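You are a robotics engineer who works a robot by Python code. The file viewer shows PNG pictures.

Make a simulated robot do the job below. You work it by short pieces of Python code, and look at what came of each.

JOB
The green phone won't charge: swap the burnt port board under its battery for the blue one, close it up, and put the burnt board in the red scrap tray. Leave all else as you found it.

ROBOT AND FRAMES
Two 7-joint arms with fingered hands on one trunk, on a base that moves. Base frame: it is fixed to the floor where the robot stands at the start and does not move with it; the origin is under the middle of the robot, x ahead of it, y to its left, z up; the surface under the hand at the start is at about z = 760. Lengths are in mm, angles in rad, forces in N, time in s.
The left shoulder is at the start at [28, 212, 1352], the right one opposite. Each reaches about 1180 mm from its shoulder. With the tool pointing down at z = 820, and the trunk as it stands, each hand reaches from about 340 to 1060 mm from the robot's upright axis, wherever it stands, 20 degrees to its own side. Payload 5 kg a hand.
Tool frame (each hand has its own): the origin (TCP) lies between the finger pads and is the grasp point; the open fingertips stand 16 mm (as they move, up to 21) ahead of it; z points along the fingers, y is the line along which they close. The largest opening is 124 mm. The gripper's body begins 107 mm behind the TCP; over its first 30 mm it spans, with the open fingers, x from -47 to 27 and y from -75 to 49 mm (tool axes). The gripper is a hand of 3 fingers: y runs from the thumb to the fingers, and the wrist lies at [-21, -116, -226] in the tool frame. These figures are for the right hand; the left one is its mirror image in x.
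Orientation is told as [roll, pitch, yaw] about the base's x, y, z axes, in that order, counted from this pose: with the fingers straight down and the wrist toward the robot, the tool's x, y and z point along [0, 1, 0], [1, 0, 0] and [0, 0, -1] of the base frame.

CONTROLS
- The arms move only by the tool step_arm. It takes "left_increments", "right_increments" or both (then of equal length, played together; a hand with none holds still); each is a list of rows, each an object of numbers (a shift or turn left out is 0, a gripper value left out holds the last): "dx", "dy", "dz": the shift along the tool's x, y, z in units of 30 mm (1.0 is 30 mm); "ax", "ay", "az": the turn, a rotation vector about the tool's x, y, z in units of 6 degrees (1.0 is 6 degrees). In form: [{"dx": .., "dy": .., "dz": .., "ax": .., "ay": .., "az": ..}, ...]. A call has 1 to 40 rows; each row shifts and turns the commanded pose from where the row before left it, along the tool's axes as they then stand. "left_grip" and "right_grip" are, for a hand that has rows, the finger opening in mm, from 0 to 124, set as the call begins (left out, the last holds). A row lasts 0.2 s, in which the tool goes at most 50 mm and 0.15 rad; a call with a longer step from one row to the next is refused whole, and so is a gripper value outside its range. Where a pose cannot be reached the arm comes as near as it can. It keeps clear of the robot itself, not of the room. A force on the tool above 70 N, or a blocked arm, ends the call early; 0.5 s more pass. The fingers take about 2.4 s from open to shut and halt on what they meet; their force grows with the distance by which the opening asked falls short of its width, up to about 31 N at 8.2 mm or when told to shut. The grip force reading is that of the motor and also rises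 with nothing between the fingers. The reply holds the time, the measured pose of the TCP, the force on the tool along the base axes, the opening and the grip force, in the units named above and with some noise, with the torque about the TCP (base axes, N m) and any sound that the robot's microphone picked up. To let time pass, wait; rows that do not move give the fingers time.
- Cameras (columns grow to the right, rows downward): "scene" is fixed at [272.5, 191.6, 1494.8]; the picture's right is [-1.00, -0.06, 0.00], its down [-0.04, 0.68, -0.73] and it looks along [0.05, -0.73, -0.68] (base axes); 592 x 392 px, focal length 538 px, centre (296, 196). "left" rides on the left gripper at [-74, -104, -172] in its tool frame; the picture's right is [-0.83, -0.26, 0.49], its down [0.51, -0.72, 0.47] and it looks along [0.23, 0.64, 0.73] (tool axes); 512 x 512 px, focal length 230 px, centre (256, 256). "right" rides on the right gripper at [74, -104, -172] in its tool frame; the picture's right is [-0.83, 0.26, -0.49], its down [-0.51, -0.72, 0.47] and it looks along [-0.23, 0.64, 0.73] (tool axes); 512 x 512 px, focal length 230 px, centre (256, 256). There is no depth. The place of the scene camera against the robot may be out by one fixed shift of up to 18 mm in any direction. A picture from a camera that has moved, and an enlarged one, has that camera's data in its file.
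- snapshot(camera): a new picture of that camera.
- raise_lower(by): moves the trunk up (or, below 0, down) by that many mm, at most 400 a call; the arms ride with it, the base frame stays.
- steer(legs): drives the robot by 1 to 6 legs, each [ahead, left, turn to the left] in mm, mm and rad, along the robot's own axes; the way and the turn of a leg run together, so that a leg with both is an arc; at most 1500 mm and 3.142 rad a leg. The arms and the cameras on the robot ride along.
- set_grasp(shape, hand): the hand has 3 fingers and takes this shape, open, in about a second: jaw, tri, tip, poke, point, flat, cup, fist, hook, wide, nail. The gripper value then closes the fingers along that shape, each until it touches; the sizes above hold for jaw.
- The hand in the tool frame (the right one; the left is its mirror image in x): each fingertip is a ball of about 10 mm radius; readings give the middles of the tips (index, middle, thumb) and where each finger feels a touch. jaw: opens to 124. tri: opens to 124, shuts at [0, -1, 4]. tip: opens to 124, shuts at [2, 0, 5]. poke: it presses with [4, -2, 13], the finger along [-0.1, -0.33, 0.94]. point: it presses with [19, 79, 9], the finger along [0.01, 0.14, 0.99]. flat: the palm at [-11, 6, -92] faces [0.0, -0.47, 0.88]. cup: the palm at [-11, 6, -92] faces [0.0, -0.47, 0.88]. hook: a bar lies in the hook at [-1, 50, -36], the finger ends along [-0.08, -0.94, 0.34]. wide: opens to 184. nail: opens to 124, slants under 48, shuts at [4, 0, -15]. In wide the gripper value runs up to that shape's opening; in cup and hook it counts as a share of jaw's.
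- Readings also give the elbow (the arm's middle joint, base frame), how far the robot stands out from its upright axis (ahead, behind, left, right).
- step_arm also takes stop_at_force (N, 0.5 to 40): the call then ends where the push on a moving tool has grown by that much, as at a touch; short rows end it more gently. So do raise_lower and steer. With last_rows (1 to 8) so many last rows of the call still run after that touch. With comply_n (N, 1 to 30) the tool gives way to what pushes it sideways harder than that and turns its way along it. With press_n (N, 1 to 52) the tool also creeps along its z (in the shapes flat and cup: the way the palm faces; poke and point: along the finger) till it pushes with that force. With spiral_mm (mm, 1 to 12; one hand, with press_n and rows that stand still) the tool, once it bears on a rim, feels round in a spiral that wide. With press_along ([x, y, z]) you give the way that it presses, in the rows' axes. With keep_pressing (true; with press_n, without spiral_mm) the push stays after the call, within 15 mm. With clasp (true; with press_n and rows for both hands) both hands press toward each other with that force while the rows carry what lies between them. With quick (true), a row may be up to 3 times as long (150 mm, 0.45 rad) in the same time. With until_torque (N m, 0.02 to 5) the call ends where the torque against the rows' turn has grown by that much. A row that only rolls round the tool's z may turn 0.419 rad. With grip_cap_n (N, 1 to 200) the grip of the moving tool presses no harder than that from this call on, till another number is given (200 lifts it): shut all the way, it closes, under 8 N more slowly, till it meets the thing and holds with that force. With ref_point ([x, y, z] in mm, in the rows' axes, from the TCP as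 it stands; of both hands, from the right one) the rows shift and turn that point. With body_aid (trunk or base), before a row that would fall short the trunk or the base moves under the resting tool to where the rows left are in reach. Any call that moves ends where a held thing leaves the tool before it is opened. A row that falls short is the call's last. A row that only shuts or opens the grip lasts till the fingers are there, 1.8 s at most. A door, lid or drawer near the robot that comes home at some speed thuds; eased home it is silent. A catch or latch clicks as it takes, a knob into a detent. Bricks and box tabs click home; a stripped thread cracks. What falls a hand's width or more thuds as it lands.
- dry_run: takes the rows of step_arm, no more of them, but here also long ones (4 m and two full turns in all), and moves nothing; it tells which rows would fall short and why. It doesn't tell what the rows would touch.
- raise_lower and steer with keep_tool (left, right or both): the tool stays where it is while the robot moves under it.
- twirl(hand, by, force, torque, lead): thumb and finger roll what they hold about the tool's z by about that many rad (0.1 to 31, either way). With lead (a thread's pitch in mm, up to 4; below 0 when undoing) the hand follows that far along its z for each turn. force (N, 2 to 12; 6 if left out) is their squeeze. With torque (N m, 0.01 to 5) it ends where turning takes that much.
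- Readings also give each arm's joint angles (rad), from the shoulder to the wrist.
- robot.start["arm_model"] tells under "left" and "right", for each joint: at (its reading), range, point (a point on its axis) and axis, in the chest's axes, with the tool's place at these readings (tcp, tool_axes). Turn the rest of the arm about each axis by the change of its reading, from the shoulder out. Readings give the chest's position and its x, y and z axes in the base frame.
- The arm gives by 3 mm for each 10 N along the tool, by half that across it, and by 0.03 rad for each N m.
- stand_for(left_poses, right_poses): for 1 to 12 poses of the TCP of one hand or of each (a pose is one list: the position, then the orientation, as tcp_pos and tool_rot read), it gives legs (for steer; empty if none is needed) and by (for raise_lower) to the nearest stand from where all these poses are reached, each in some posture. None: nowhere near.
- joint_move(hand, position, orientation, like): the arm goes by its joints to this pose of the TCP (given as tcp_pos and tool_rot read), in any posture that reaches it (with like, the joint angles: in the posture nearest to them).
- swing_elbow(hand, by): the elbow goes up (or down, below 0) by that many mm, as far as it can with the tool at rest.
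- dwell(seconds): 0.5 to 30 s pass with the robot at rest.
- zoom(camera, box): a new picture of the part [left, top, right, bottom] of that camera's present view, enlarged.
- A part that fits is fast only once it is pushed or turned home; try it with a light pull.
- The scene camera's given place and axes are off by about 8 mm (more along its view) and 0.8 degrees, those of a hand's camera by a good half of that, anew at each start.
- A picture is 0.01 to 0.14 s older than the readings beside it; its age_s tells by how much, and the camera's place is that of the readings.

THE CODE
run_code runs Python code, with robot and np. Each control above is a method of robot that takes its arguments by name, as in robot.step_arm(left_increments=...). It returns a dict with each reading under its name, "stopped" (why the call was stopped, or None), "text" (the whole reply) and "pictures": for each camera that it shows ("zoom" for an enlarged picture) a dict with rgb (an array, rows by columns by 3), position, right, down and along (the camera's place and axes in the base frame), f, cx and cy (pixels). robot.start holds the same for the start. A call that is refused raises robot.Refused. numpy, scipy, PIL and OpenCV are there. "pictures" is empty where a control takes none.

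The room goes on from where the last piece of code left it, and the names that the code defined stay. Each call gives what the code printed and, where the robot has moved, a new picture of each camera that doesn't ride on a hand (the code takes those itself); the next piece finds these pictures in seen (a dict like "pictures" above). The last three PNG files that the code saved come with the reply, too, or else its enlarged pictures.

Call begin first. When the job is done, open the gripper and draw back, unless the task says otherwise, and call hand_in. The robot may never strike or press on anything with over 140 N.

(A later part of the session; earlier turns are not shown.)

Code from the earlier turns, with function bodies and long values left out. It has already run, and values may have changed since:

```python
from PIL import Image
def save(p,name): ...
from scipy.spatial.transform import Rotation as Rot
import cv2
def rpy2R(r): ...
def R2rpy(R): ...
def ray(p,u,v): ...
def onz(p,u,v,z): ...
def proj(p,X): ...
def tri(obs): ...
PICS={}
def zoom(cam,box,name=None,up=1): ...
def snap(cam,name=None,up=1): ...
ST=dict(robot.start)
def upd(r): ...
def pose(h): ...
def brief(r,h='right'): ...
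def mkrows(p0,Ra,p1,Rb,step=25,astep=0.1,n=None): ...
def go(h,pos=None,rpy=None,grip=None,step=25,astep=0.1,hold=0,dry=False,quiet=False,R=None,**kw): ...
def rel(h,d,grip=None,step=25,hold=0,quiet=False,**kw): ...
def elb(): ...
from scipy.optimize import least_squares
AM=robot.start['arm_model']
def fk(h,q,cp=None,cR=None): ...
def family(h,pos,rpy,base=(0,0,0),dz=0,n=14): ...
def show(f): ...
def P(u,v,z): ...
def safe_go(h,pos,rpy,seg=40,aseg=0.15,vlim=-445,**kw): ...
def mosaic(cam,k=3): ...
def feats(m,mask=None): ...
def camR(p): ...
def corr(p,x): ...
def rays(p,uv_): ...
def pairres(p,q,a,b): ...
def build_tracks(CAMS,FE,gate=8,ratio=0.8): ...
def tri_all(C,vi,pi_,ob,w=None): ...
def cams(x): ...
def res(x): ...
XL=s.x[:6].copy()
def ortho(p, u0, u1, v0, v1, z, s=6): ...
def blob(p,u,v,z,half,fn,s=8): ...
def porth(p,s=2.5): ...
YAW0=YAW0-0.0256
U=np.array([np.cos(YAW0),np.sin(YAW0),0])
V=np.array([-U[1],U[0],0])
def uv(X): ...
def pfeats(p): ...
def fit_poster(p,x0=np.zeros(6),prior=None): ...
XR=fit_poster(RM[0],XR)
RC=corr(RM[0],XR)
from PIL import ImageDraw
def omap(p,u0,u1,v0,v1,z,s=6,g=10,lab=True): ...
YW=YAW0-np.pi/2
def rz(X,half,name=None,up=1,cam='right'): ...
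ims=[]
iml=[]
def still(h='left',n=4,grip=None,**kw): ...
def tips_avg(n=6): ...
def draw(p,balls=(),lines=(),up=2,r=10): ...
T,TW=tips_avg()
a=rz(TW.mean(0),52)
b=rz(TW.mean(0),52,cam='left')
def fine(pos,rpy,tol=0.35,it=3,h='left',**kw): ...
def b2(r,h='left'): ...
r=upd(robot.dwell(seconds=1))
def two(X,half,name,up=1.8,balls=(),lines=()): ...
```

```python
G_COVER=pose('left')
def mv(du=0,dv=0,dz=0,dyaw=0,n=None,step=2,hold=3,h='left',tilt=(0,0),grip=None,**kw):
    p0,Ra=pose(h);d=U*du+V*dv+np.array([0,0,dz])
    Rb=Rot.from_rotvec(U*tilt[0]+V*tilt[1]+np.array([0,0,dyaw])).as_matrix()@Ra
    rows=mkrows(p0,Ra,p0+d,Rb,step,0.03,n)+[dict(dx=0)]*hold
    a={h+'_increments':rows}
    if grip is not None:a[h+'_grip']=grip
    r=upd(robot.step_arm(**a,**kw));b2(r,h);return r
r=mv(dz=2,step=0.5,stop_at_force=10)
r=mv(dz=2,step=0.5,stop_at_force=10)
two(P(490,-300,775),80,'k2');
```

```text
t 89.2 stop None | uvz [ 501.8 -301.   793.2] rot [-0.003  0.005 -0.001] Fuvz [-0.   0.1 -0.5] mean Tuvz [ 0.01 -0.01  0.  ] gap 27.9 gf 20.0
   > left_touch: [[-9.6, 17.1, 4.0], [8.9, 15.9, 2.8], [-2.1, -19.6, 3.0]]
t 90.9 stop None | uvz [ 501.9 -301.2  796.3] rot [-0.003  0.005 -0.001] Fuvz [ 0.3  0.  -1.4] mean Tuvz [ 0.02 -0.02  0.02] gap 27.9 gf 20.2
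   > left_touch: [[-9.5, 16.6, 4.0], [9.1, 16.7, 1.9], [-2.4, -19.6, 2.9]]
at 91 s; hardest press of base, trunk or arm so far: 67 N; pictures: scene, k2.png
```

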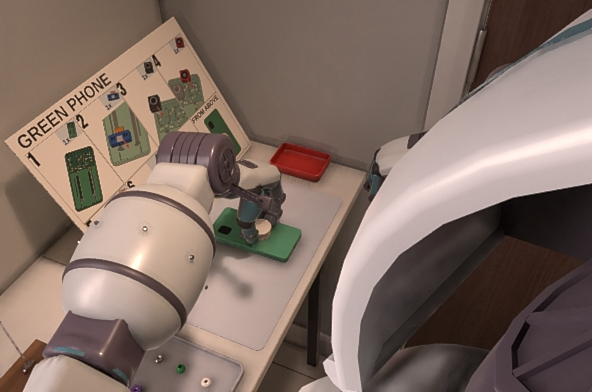

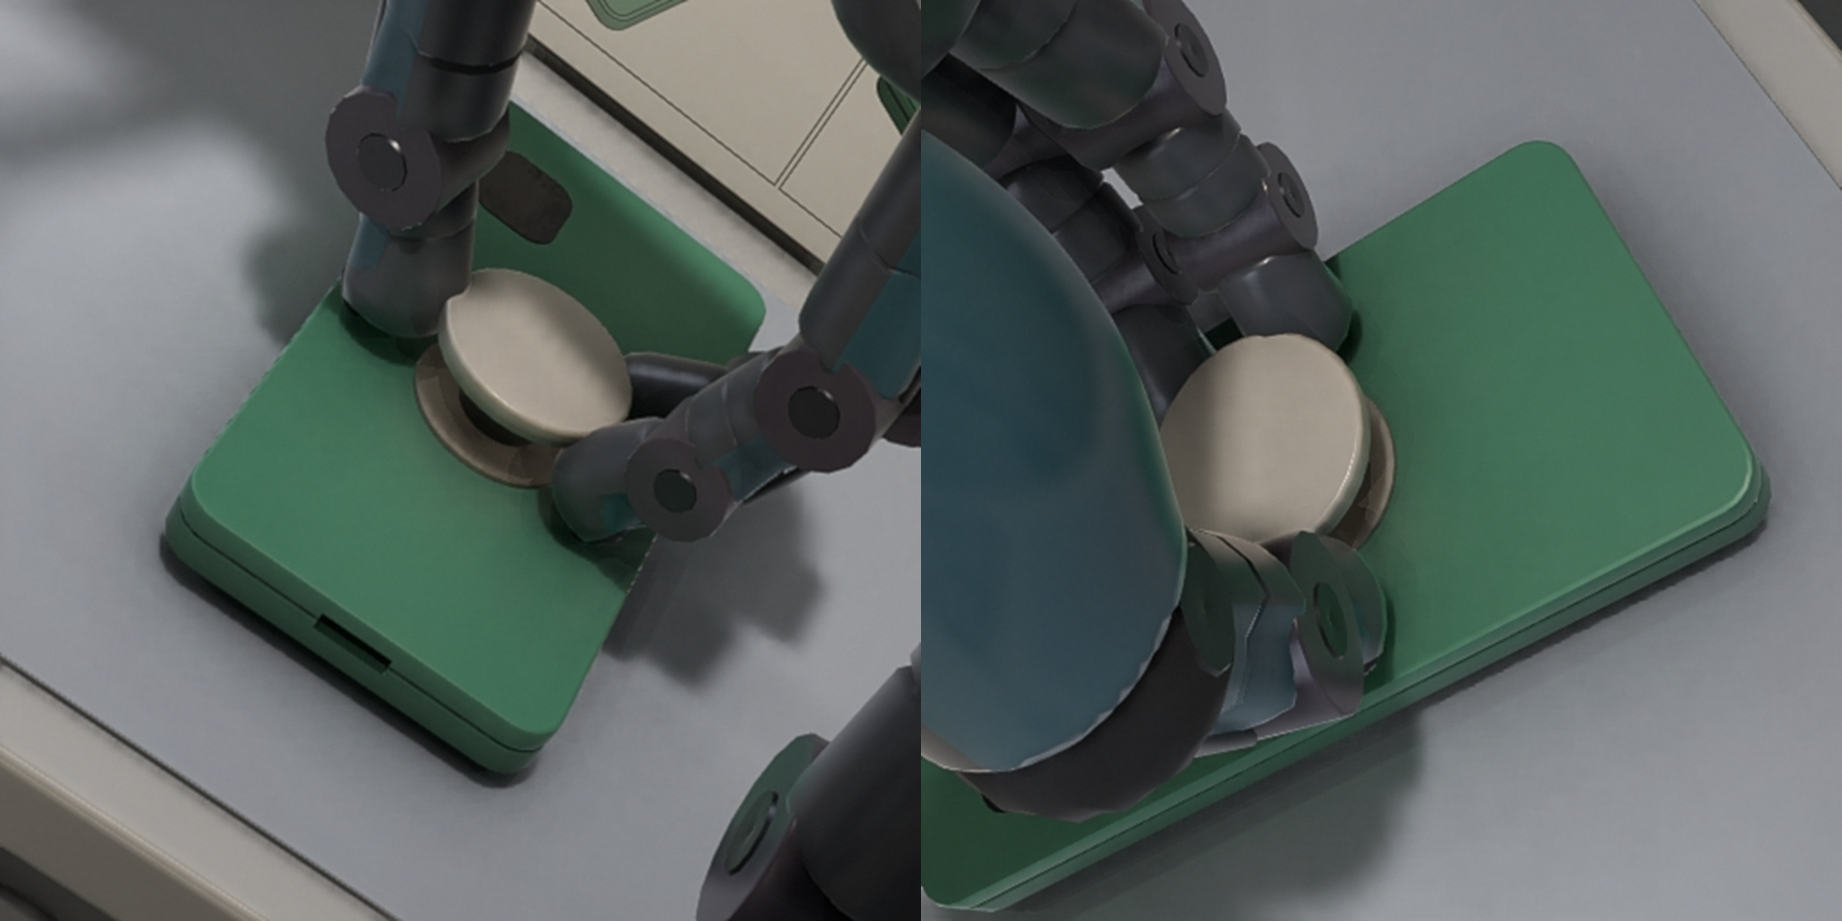

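```python
r=mv(dz=-4.5,step=0.5,stop_at_force=4)
r=upd(robot.dwell(seconds=1));b2(r)
def vortho(p,O,e1,w,z0,z1,s=12):
    a=np.arange(-w,w,1/s)+0.5/s;b=np.arange(z1,z0,-1/s)-0.5/s
    A,B=np.meshgrid(a,b);X=np.array([O[0],O[1],0])+A[...,None]*e1+B[...,None]*np.array([0,0,1])
    px=proj(p,X.reshape(-1,3)).reshape(*A.shape,2)-0.5
    im=Image.fromarray(cv2.remap(np.asarray(p['rgb']).astype('uint8'),px[...,0].astype('float32'),px[...,1].astype('float32'),cv2.INTER_CUBIC));d=ImageDraw.Draw(im,'RGBA')
    for z in range(int(np.ceil(z0/2)*2),int(z1),2):
        y=(z1-z)*s;d.line([0,y,30,y],fill=(255,255,0,255));d.line([0,y,im.width,y],fill=(255,255,0,30));d.text((32,y-5),str(z),fill=(255,255,0,255))
    return np.array(im)
a=rz(P(436,-300,770),42)
im1=vortho(a,P(436.4,-299.6,0),-V,45,756,782,14);im2=vortho(RC,P(436.4,-299.6,0),-V,45,756,782,14)
Image.fromarray((np.vstack([im1,im2]).astype(float)/255).__pow__(0.7).__mul__(255).astype('uint8')).save('s1.png')
print(uv(a['position']),uv(RC['position']))
```

```text
t 93.5 stop None | uvz [ 502.3 -300.8  790.6] rot [-0.003  0.005 -0.001] Fuvz [ 0.1 -0.1 -1.5] mean Tuvz [ 0.01  0.03 -0.01] gap 27.1 gf 19.7
   > left_touch: [[-9.7, 16.6, 3.6], [10.1, 16.3, 1.7], [-2.4, -19.8, 2.8]]
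t 94.5 stop None | uvz [ 502.3 -300.8  790.6] rot [-0.003  0.005 -0.001] Fuvz [-0.1 -0.3 -1.5] mean Tuvz [ 0.01  0.05 -0.01] gap 27.1 gf 20.8
   > left_touch: [[-10.1, 17.2, 4.6], [9.0, 15.8, 2.7], [-1.9, -19.6, 2.7]]
[ 164.4 -293.9 1038.7] [ 164.7 -294.2 1038.7]
at 95 s; hardest press of base, trunk or arm so far: 67 N; pictures: scene, s1.png
```

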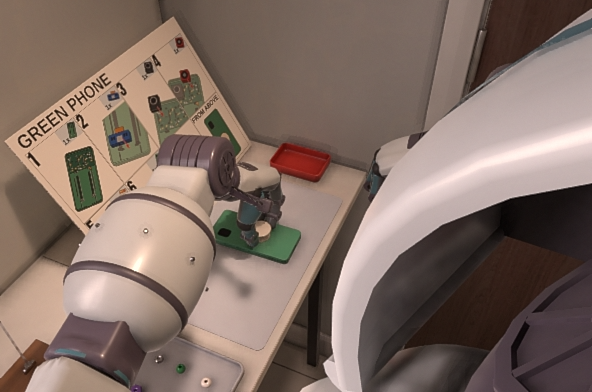

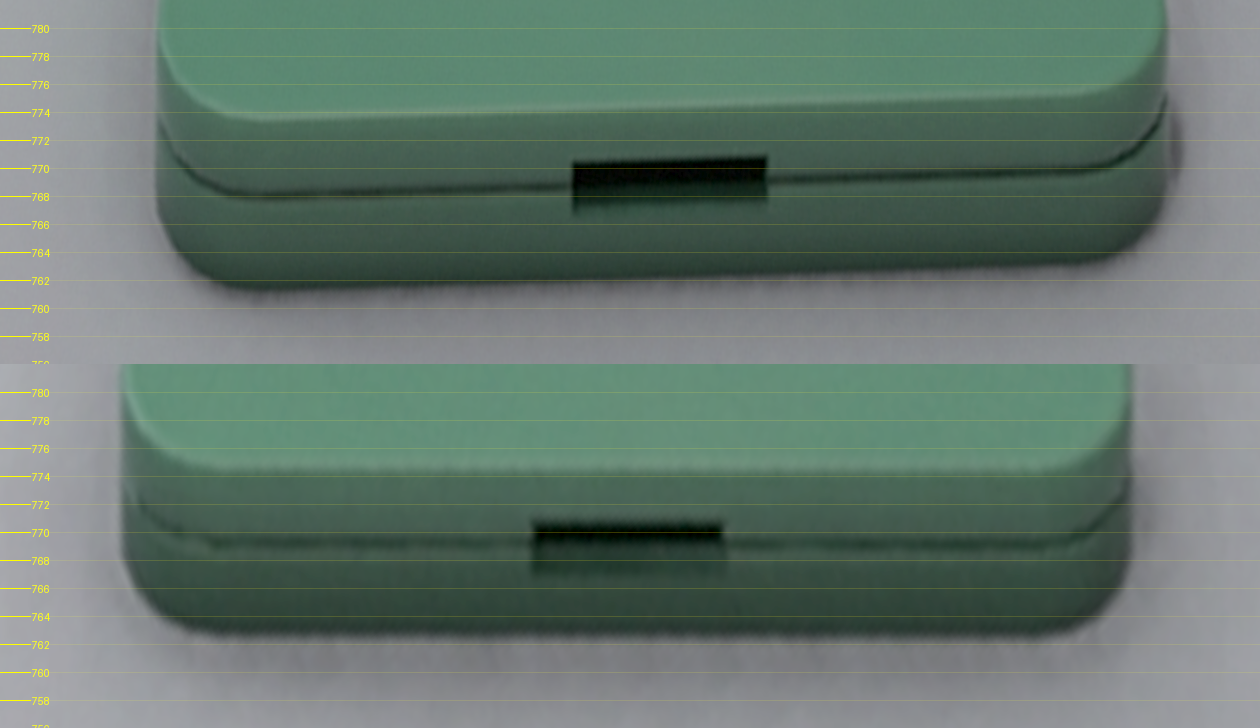

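```python
r=mv(dz=-2.5,step=0.5,stop_at_force=3)
r=upd(robot.dwell(seconds=1));b2(r)
r=still(n=6,grip=52);b2(r)
r=mv(dz=35,step=6)
def RR(th,yaw=0):
    z=np.sin(th)*U-np.cos(th)*np.array([0,0,1.]);y=V;R=np.c_[np.cross(y,z),y,z]
    return Rot.from_euler('z',yaw).as_matrix()@R
BASE=(0.3,8,-0.706)
def family2(h,pos,R,n=25):
    cp=np.array(ST['chest position']);cR=np.array(ST['chest axes']).T
    lo,hi=np.array(AM[h]['range']).T;out=[];q=np.array(ST[h+'_joint angles'])
    for q3 in np.linspace(-1.2,1.2,n):
        def res(x):
            p,Rr,_=fk(h,np.insert(x,2,q3),cp,cR)
            return np.r_[(p-pos)/200,Rot.from_matrix(Rr.T@R).as_rotvec()]
        s=least_squares(res,np.clip(np.delete(q,2),np.delete(lo,2)+.03,np.delete(hi,2)-.03),bounds=(np.delete(lo,2)+.02,np.delete(hi,2)-.02),max_nfev=60)
        if s.cost<1e-7:
            qq=np.insert(s.x,2,q3);out.append((qq,fk(h,qq,cp,cR)[2][3]))
    return out
for th in(0.6,0.8):
    print(th,R2rpy(RR(th)));show(family2('right',P(465,-300,780),RR(th),13))
go('right',P(400,-300,830),R=RR(0.8),dry=True);
```

```text
t 96.1 stop stopped in row 5 (left hand): the force on the tool changed by as much as was asked; the commanded pose now lies on the row's line, as far along as the tool got | uvz [ 502.  -300.9  790.4] rot [-0.003  0.005 -0.001] Fuvz [0.3 0.4 0.8]  Tuvz [-0.04  0.07  0.05] gap 27.0 gf 20.4
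   > left_touch: [[-10.1, 17.1, 5.5], [9.6, 16.1, 2.3], [-2.1, -19.8, 3.1]]
   > stopped in row 5 (left hand): the force on the tool changed by as much as was asked; the commanded pose now lies on the row's line, as far along as the tool got
t 97.1 stop None | uvz [ 502.  -300.9  790.4] rot [-0.003  0.005 -0.001] Fuvz [ 0.2 -0.6  0.4] mean Tuvz [ 0.04  0.05 -0.03] gap 27.0 gf 19.9
   > left_touch: [[-9.6, 17.3, 4.8], [9.4, 15.6, 2.0], [-2.2, -19.8, 2.9]]
t 99.9 stop None | uvz [ 502.1 -300.9  790.5] rot [-0.001  0.003 -0.001] Fuvz [ 0.2 -0.   0.7] mean Tuvz [ 0.01  0.01 -0.01] gap 52.7 gf 0.0
   > left_touch: [-, [17.8, 33.1, 16.1], -]
t 101.7 stop None | uvz [ 501.  -300.4  825.3] rot [-0.001  0.005 -0.001] Fuvz [ 0.2  0.2 -0. ] mean Tuvz [-0.02 -0.01 -0.02] gap 53.0 gf 0.1
0.6 [-0.6     0.      1.2279]
  q [ 0.83  0.97 -1.2   1.9   1.47 -0.56 -1.58] elbow u,v,z -19 -611 1112
  q [ 0.68  0.92 -1.    1.9   1.42 -0.67 -1.6 ] elbow u,v,z -39 -591 1079
  q [ 0.54  0.85 -0.8   1.9   1.36 -0.79 -1.64] elbow u,v,z -58 -562 1041
  q [ 0.41  0.74 -0.6   1.9   1.3  -0.93 -1.68] elbow u,v,z -75 -520 999
  q [ 0.31  0.6  -0.4   1.9   1.22 -1.11 -1.75] elbow u,v,z -85 -460 953
  q [ 0.24  0.4  -0.2   1.9   1.1  -1.31 -1.84] elbow u,v,z -81 -378 909
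  q [ 0.21  0.16  0.    1.9   0.96 -1.54 -1.98] elbow u,v,z -54 -277 880
  q [ 0.24 -0.09  0.2   1.9   0.77 -1.74 -2.15] elbow u,v,z -4 -177 876
  q [ 0.31 -0.31  0.4   1.9   0.56 -1.89 -2.35] elbow u,v,z 59 -96 898
0.8 [-0.8     0.      1.2279]
  q [ 0.75  1.   -1.2   1.92  1.51 -0.35 -1.79] elbow u,v,z -46 -612 1111
  q [ 0.6   0.96 -1.    1.92  1.46 -0.46 -1.81] elbow u,v,z -68 -592 1080
  q [ 0.46  0.89 -0.8   1.92  1.42 -0.57 -1.84] elbow u,v,z -89 -564 1045
  q [ 0.33  0.79 -0.6   1.92  1.36 -0.71 -1.88] elbow u,v,z -108 -524 1006
  q [ 0.23  0.64 -0.4   1.92  1.29 -0.89 -1.94] elbow u,v,z -122 -465 961
  q [ 0.15  0.44 -0.2   1.92  1.2  -1.1  -2.03] elbow u,v,z -122 -383 916
  q [ 0.13  0.2   0.    1.92  1.07 -1.34 -2.15] elbow u,v,z -98 -281 883
  q [ 0.15 -0.06  0.2   1.92  0.92 -1.57 -2.3 ] elbow u,v,z -47 -178 874
  q [ 0.23 -0.29  0.4   1.92  0.74 -1.76 -2.47] elbow u,v,z 19 -95 890
every row is in reach
right fingertips at the last pose, as now bent (base frame): [[279.0, -402.0, 820.0], [294.0, -408.0, 837.0], [272.0, -433.0, 827.0]]
at 102 s; hardest press of base, trunk or arm so far: 67 N; pictures: scene
```

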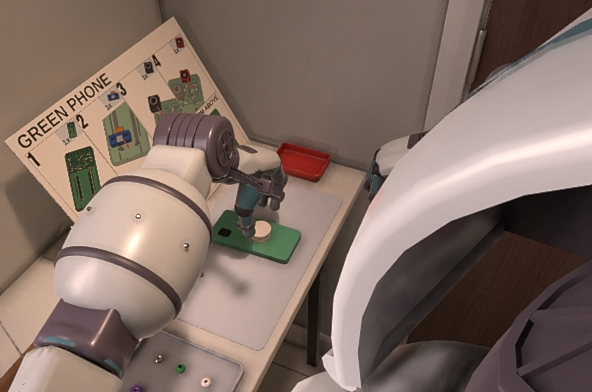

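```python
r=upd(robot.set_grasp(shape='tip',hand='right'))
r=safe_go('right',P(370,-300,850),R2rpy(RR(0.8)),seg=30,aseg=0.2,vlim=-430,grip=100)
elb()
snap('right','r3',1.5);snap('left','l3',1.5)
```

```text
1 9 [ 291.3 -355.   858.1] relbow [-263.7 -381.3  962.9] None
2 9 [ 301.  -348.1  858.9] relbow [-266.3 -403.2  976.8] None
3 9 [ 311.1 -340.3  856.4] relbow [-267.7 -427.2  991.7] None
4 9 [ 320.9 -338.2  857.9] relbow [-264.9 -464.4 1013.6] None
HALT
t 106.0 stop None | right pos [188.5, -426.4, 857.9] rot [-0.353, -0.156, 0.381] F [0.5, -0.1, 0.6] T [0.03, 0.04, 0.0] gap 98.9 gf 0.0
   > right joints allow a turn about the tool's z of: [1.047, -4.189]
   > hardest press of base, trunk or arm so far: 67 N
left elbow [ 497.    86.5 1015. ] u,v 439 249 q [0.918, 0.421, -1.084, 1.747, 0.895, -1.077, -0.161]
right elbow [-405.6 -348.3 1013.6] u,v -265 -464 q [-0.164, 0.75, -0.103, 2.358, 0.78, -0.874, -0.651]
at 106 s; hardest press of base, trunk or arm so far: 67 N; pictures: scene, r3.png, l3.png
```

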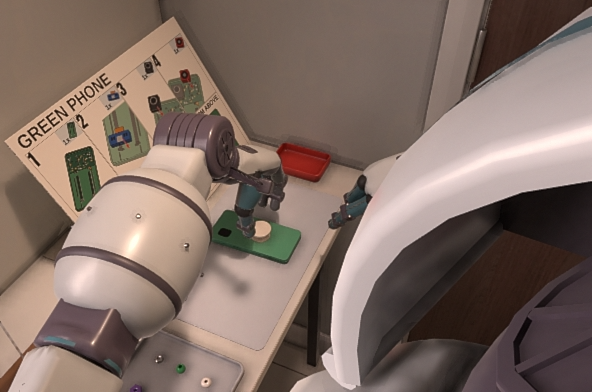

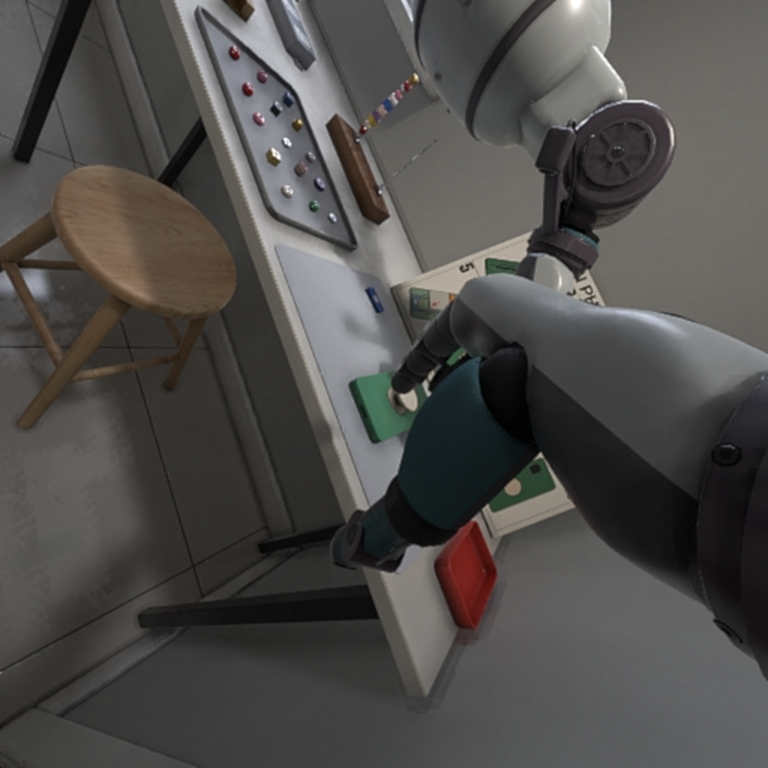

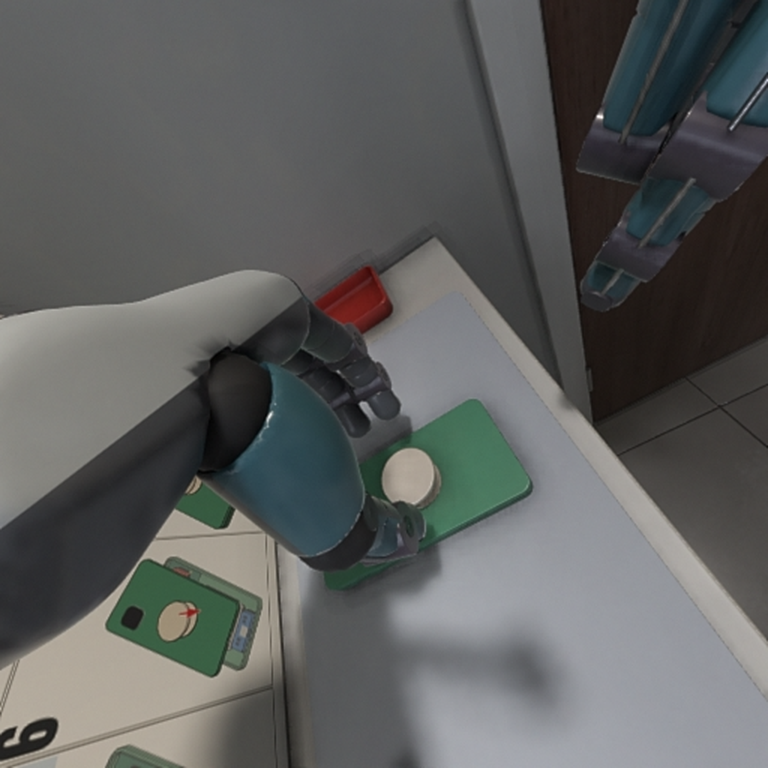

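```python
def tuck(vt=-340):
    for i in range(3):
        e=np.array(ST['right_elbow'])
        if e@V>vt-25: break
        by=-min(70,max(10,(vt-e@V)*0.5))
        r=upd(robot.swing_elbow(hand='right',by=float(by)));print(' swing',by,uv(np.array(r['right_elbow'])),r['stopped'],'leant' in r['text'])
def rgo(pos,R,seg=30,aseg=0.15,vt=-340,**kw):
    p0,Ra=pose('right');rv=Rot.from_matrix(Ra.T@R).as_rotvec()
    n=max(1,int(np.ceil(np.linalg.norm(pos-p0)/seg)),int(np.ceil(np.linalg.norm(rv)/aseg)))
    for i in range(1,n+1):
        if np.array(ST['right_elbow'])@V<vt-45: tuck(vt)
        r=go('right',p0+(pos-p0)*i/n,R=Ra@Rot.from_rotvec(rv*i/n).as_matrix(),quiet=True,**kw)
        e=np.array(r['right_elbow']);print(i,n,uv(np.array(r['right_tcp_pos'])),'relbow',uv(e),r['stopped'])
        if r['stopped'] or 'leant' in r['text'] or e@V<-450: print('HALT');break
    brief(r,'right');return r
tuck()
r=rgo(P(370,-300,850),RR(0.8))
elb()
snap('right','r3',1.5);snap('left','l3',1.5)
```

```text
swing -62.200009055791384 [-258.4 -356.2  949.4] None False
1 7 [ 327.5 -333.   856.4] relbow [-256.  -376.7  955.2] None
2 7 [ 334.2 -324.9  856.1] relbow [-256.5 -395.   964.7] None
 swing -27.477059882463095 [-247.6 -352.5  939.4] None False
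3 7 [ 339.8 -320.4  856.1] relbow [-247.8 -366.8  944. ] None
4 7 [ 350.1 -315.7  851.8] relbow [-240.9 -391.3  954.1] None
 swing -25.634727424032235 [-232.5 -344.1  931.8] None False
5 7 [ 355.  -310.7  852.4] relbow [-228.4 -363.9  936.1] None
6 7 [ 363.9 -305.3  852.6] relbow [-220.7 -377.1  940.6] None
7 7 [ 368.8 -300.4  849.9] relbow [-213.3 -394.1  944.6] None
t 114.9 stop None | right pos [246.3, -406.9, 849.9] rot [-0.805, 0.004, 1.229] F [0.0, 0.8, -0.9] T [0.04, -0.01, -0.01] gap 98.9 gf 0.1
   > right joints allow a turn about the tool's z of: [1.396, -3.491]
   > hardest press of base, trunk or arm so far: 67 N
left elbow [ 496.4   86.  1014.9] u,v 439 248 q [0.92, 0.422, -1.084, 1.749, 0.895, -1.079, -0.161]
right elbow [-333.4 -299.4  944.6] u,v -213 -394 q [-0.051, 0.531, -0.054, 2.206, 1.236, -1.143, -1.939]
at 115 s; hardest press of base, trunk or arm so far: 67 N; pictures: scene, r3.png, l3.png
```

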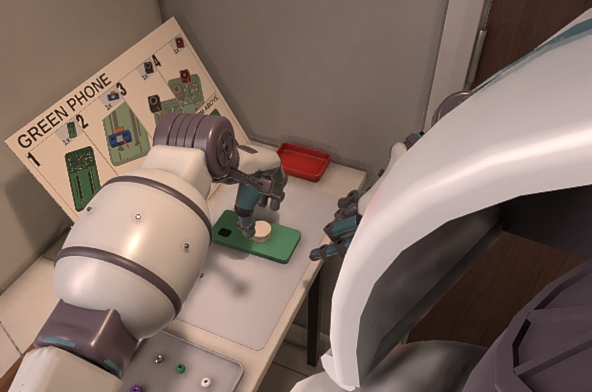

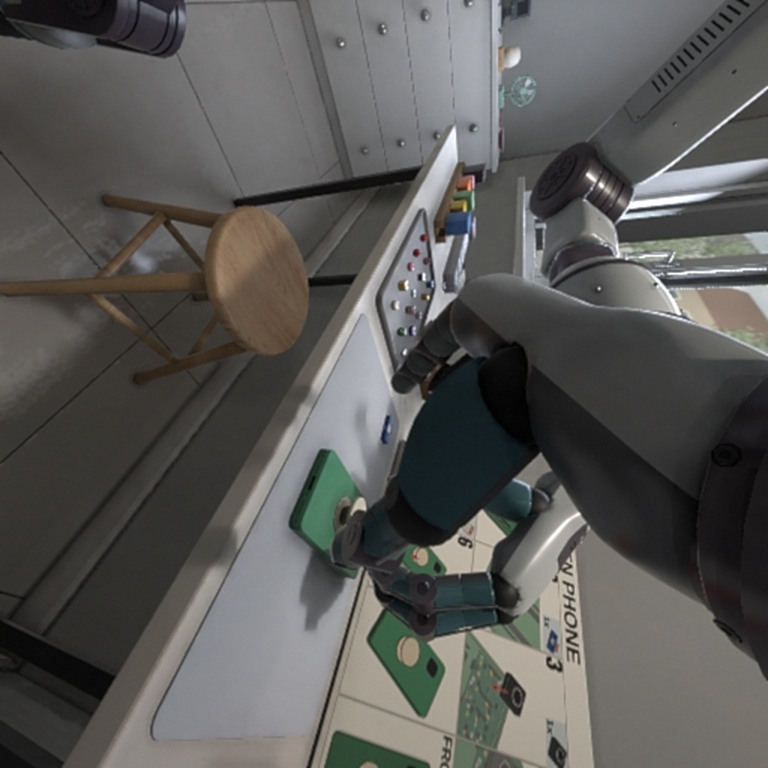

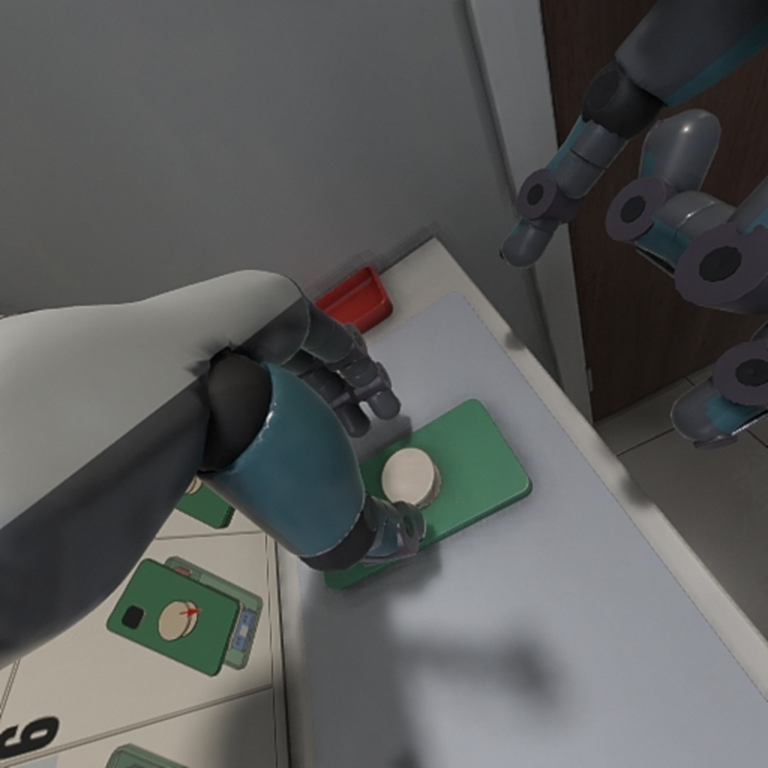

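```python
tuck(-330)
YD=YW+0.6
r=fine(P(502,-300,825),[0,0,YD],tol=1)
def lview(X,half): return rz(X,half,cam='left')
a=lview(P(490,-300,775),75)
b=blob(a,502,-300,790.8,26,lambda im:(im[...,0]>im[...,1]+6)&(im[...,0]>0.8*im[190:230,190:230,0].mean()));print(uv(b[0]),b[1:])
Image.fromarray(omap(a,425,560,-350,-250,775.15,7)).save('m1.png')
snap('left','l3',1.5);
```

```text
swing -32.03527699784047 [-197.3 -325.6  912.4] None False
t 119.4 stop None | uvz [ 501.8 -300.5  826.8] rot [0.002 0.002 0.602] Fuvz [-0.1 -0.1 -0.3] mean Tuvz [0. 0. 0.] gap 53.0 gf 0.0
[ 498.  -305.1  790.8] (np.float64(517.640625), array([30.25 , 32.875]))
at 119 s; hardest press of base, trunk or arm so far: 67 N; pictures: scene, m1.png, l3.png
```

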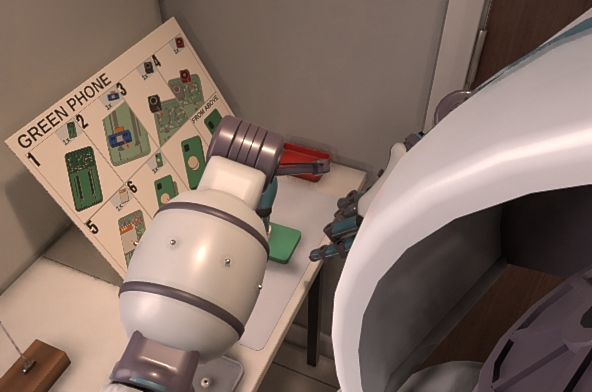

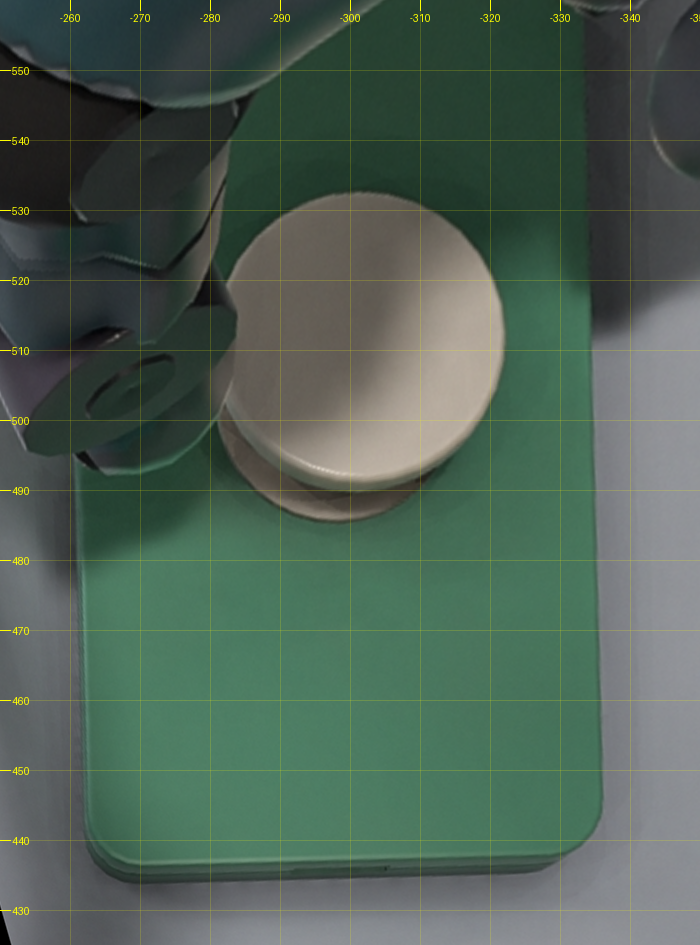

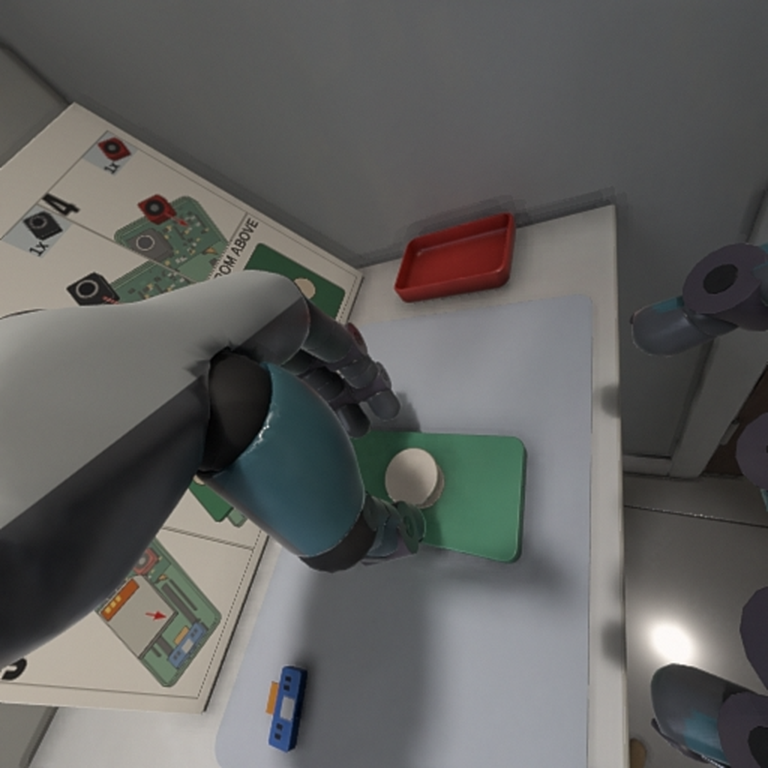

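```python
PHYAW=0.025
r=rgo(P(415,-299.5,800),RR(0.8,PHYAW),seg=25,stop_at_force=5)
r=go('left',P(503,-298,800),[0,0,YD],grip=50,quiet=True,step=8,stop_at_force=4);b2(r)
r=go('left',P(503,-298,791.8),[0,0,YD],quiet=True,step=3,hold=2,stop_at_force=4);b2(r)
r=still(n=3);b2(r)
r=still(n=6,grip=0,grip_cap_n=200);b2(r)
r=upd(robot.dwell(seconds=1));b2(r);print(r['left_fingertips'])
snap('left','l3',1.5);snap('right','r3',1.5)
```

```text
1 3 [ 386.2 -299.4  833.5] relbow [-181.4 -326.5  906.9] None
2 3 [ 398.2 -300.7  817.7] relbow [-173.  -323.5  905.1] None
3 3 [ 415.  -298.7  799.2] relbow [-156.8 -324.1  902.1] None
t 123.4 stop None | right pos [290.4, -420.8, 799.2] rot [-0.806, -0.009, 1.258] F [0.1, -0.5, 0.5] T [0.0, -0.04, -0.04] gap 98.9 gf 0.0
   > right joints allow a turn about the tool's z of: [0.873, -1.396]
   > hardest press of base, trunk or arm so far: 67 N
t 124.9 stop None | uvz [ 505.3 -298.6  800.4] rot [ 0.002 -0.001  0.596] Fuvz [-0.5 -0.3  0.5]  Tuvz [-0.02 -0.01 -0.02] gap 49.9 gf 0.0
t 126.1 stop None | uvz [ 502.6 -298.   791.9] rot [ 0.002 -0.003  0.596] Fuvz [ 0.1 -0.5 -0.5] mean Tuvz [0.01 0.   0.05] gap 49.9 gf 0.1
t 126.8 stop None | uvz [ 502.5 -297.9  791.8] rot [ 0.002 -0.001  0.596] Fuvz [ 0.1 -0.2  0.1] mean Tuvz [-0.02 -0.01  0.01] gap 49.9 gf 0.0
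t 128.8 stop None | uvz [ 502.4 -298.   791.7] rot [-0.001 -0.001  0.596] Fuvz [-0.3  0.3  0.3] mean Tuvz [ 0.    0.11 -0.07] gap 25.2 gf 30.4
   > left_touch: [[-11.0, 20.4, 4.5], [8.8, 16.6, 3.4], [-2.3, -18.4, 3.8]]
t 129.8 stop None | uvz [ 502.3 -297.9  791.7] rot [-0.001 -0.001  0.596] Fuvz [-0.5  0.2 -0.1] mean Tuvz [ 0.02  0.07 -0.04] gap 25.2 gf 30.5
   > left_touch: [[-10.6, 19.9, 5.5], [8.3, 16.9, 3.5], [-1.9, -17.9, 4.0]]
[[-11.6, 24.7, 5.1], [11.8, 21.7, 5.2], [0.0, -22.6, 3.3]]
at 130 s; hardest press of base, trunk or arm so far: 67 N; pictures: scene, l3.png, r3.png
```

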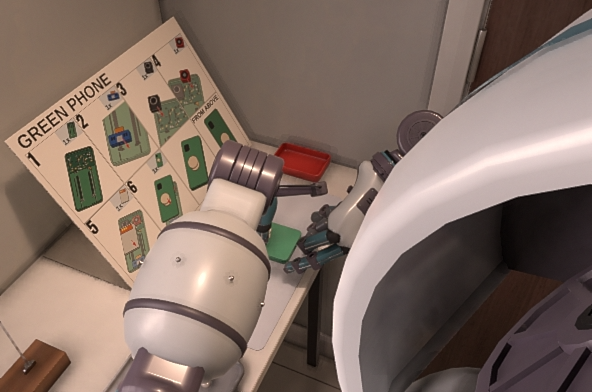

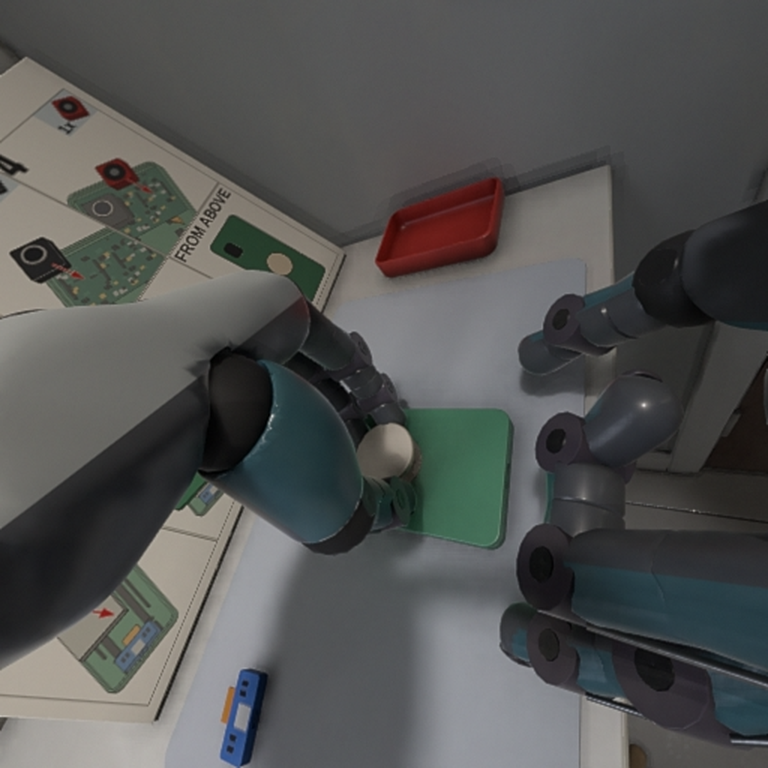

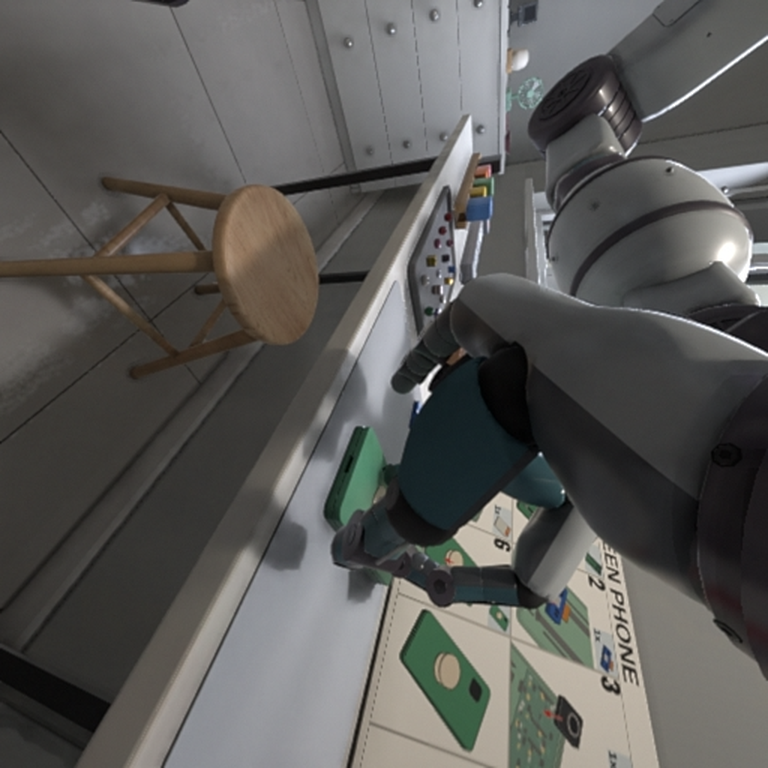

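```python
r=mv(dz=9,step=1.5)
def rtips(n=3):
    T=[]
    for i in range(n):
        r=upd(robot.dwell(seconds=0.5));p,R=pose('right');T.append(p+np.array(r['right_fingertips'])@R.T)
    T=np.mean(T,0);print('right tips',[uv(x) for x in T]);return T
r=go('right',P(420,-299.5,780),R=RR(0.8,PHYAW),step=8,stop_at_force=4,quiet=True,grip=96);b2(r,'right')
r=go('right',P(455,-299.3,777.5),R=RR(0.8,PHYAW),step=6,stop_at_force=3,quiet=True);b2(r,'right')
TWR=rtips();print(ST['right_fingertips']);elb()
two(P(460,-300,778),70,'k3',balls=TWR[[0,2]]);
```

```text
t 131.7 stop None | uvz [ 502.1 -296.7  799.8] rot [ 0.001 -0.001  0.596] Fuvz [-0.3 -0.3 -1.4] mean Tuvz [ 0.03 -0.01 -0.01] gap 25.2 gf 30.8
   > left_touch: [[-10.2, 19.8, 5.5], [9.1, 16.6, 2.5], [-1.8, -18.7, 3.1]]
t 133.0 stop None | uvz [ 420.9 -298.2  778.8] rot [-0.797 -0.005  3.172] Fuvz [-0.4 -0.3  0.1]  Tuvz [ 0.02 -0.02  0.02] gap 97.1 gf 0.2
   > left_touch: [[-9.8, 20.1, 5.3], [8.6, 16.8, 3.3], [-2.1, -18.3, 2.6]]
   > right joints allow a turn about the tool's z of: [0.873, -1.396]
t 134.8 stop None | uvz [ 455.4 -301.9  777.9] rot [-0.8    0.005  3.163] Fuvz [-1.3  0.4  0.4]  Tuvz [-0.02  0.02  0.02] gap 97.1 gf 0.0
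   > left_touch: [[-9.5, 19.7, 3.5], [9.4, 16.9, 3.1], [-2.0, -18.2, 4.1]]
   > right joints allow a turn about the tool's z of: [0.873, -1.222]
right tips [array([ 457.4, -245.2,  774.2]), array([ 423.3, -306.2,  826.8]), array([ 459.7, -361.3,  775.9])]
[[0.2, 56.9, 4.9], [-12.7, -3.6, -57.0], [-0.5, -59.2, 4.0]]
left elbow [431.7 100.8 962.9] u,v 373 240 q [0.738, 0.356, -1.004, 1.831, 0.337, -1.204, 0.476]
right elbow [-220.9 -260.7  890.5] u,v -120 -320 q [0.117, 0.298, -0.065, 1.929, 1.138, -1.264, -2.122]
at 136 s; hardest press of base, trunk or arm so far: 67 N; pictures: scene, k3.png
```

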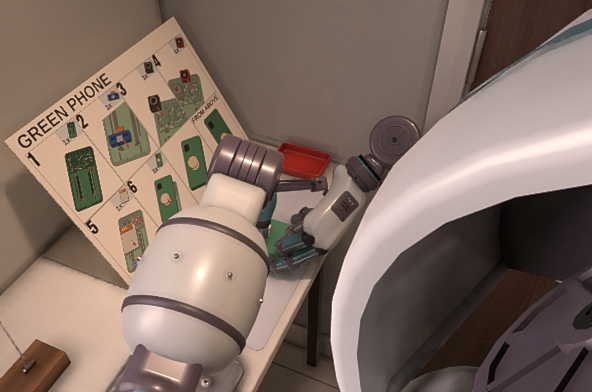

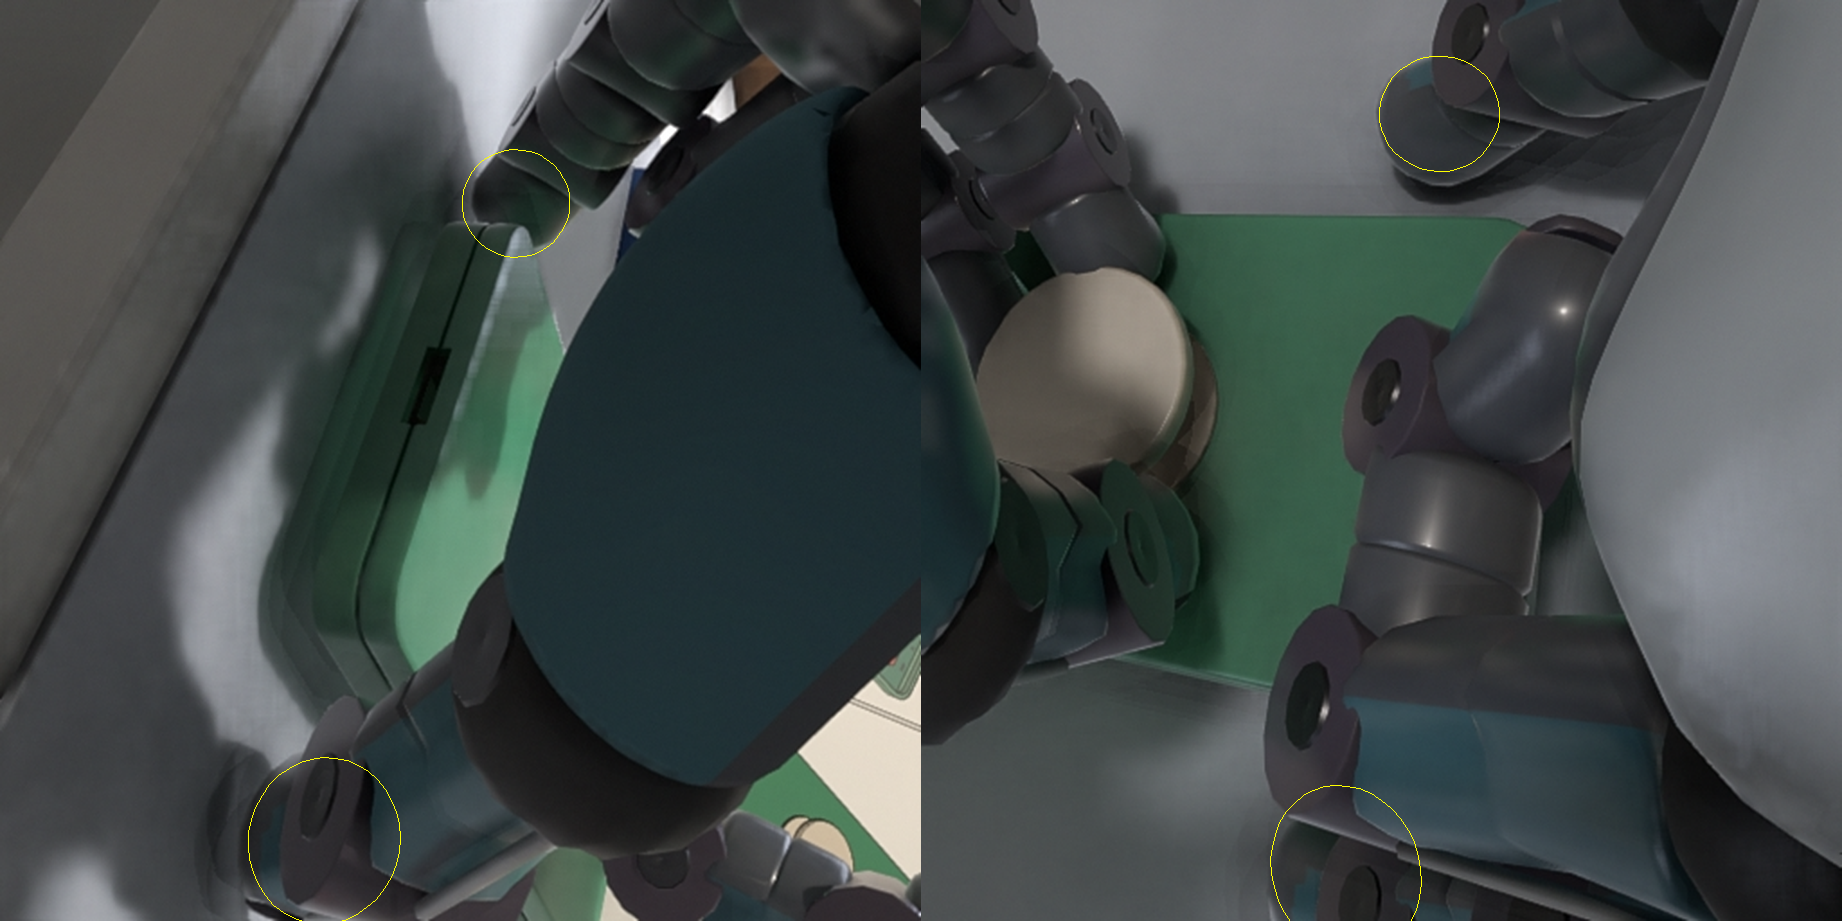

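```python
def rrect(u,v,yaw,L,W,r,z,n=6):
    pts=[]
    for (sa,sb,a0) in((1,1,0),(-1,1,90),(-1,-1,180),(1,-1,270)):
        for t in np.deg2rad(a0+np.linspace(0,90,n)): pts.append((sa*(L/2-r)+r*np.cos(t),sb*(W/2-r)+r*np.sin(t)))
    pts.append(pts[0]);c,s_=np.cos(yaw),np.sin(yaw)
    return np.array([P(u+c*a-s_*b,v+s_*a+c*b,z) for a,b in pts])
a=PICS['k3R'];b=PICS['k3L']
Image.fromarray(omap(b,425,520,-380,-230,783.3,7)).save('m1.png')
L=[rrect(514,-297,0.025,154,74,8,z+8.1) for z in(775.15,769.2,762.6)]
Image.fromarray(np.hstack([draw(a,TWR[[0,2]],L,up=1.8),draw(b,TWR[[0,2]],L[:1],up=1.8)])).save('t1.png')
```

```text
at 136 s; hardest press of base, trunk or arm so far: 67 N; pictures: m1.png, t1.png
```

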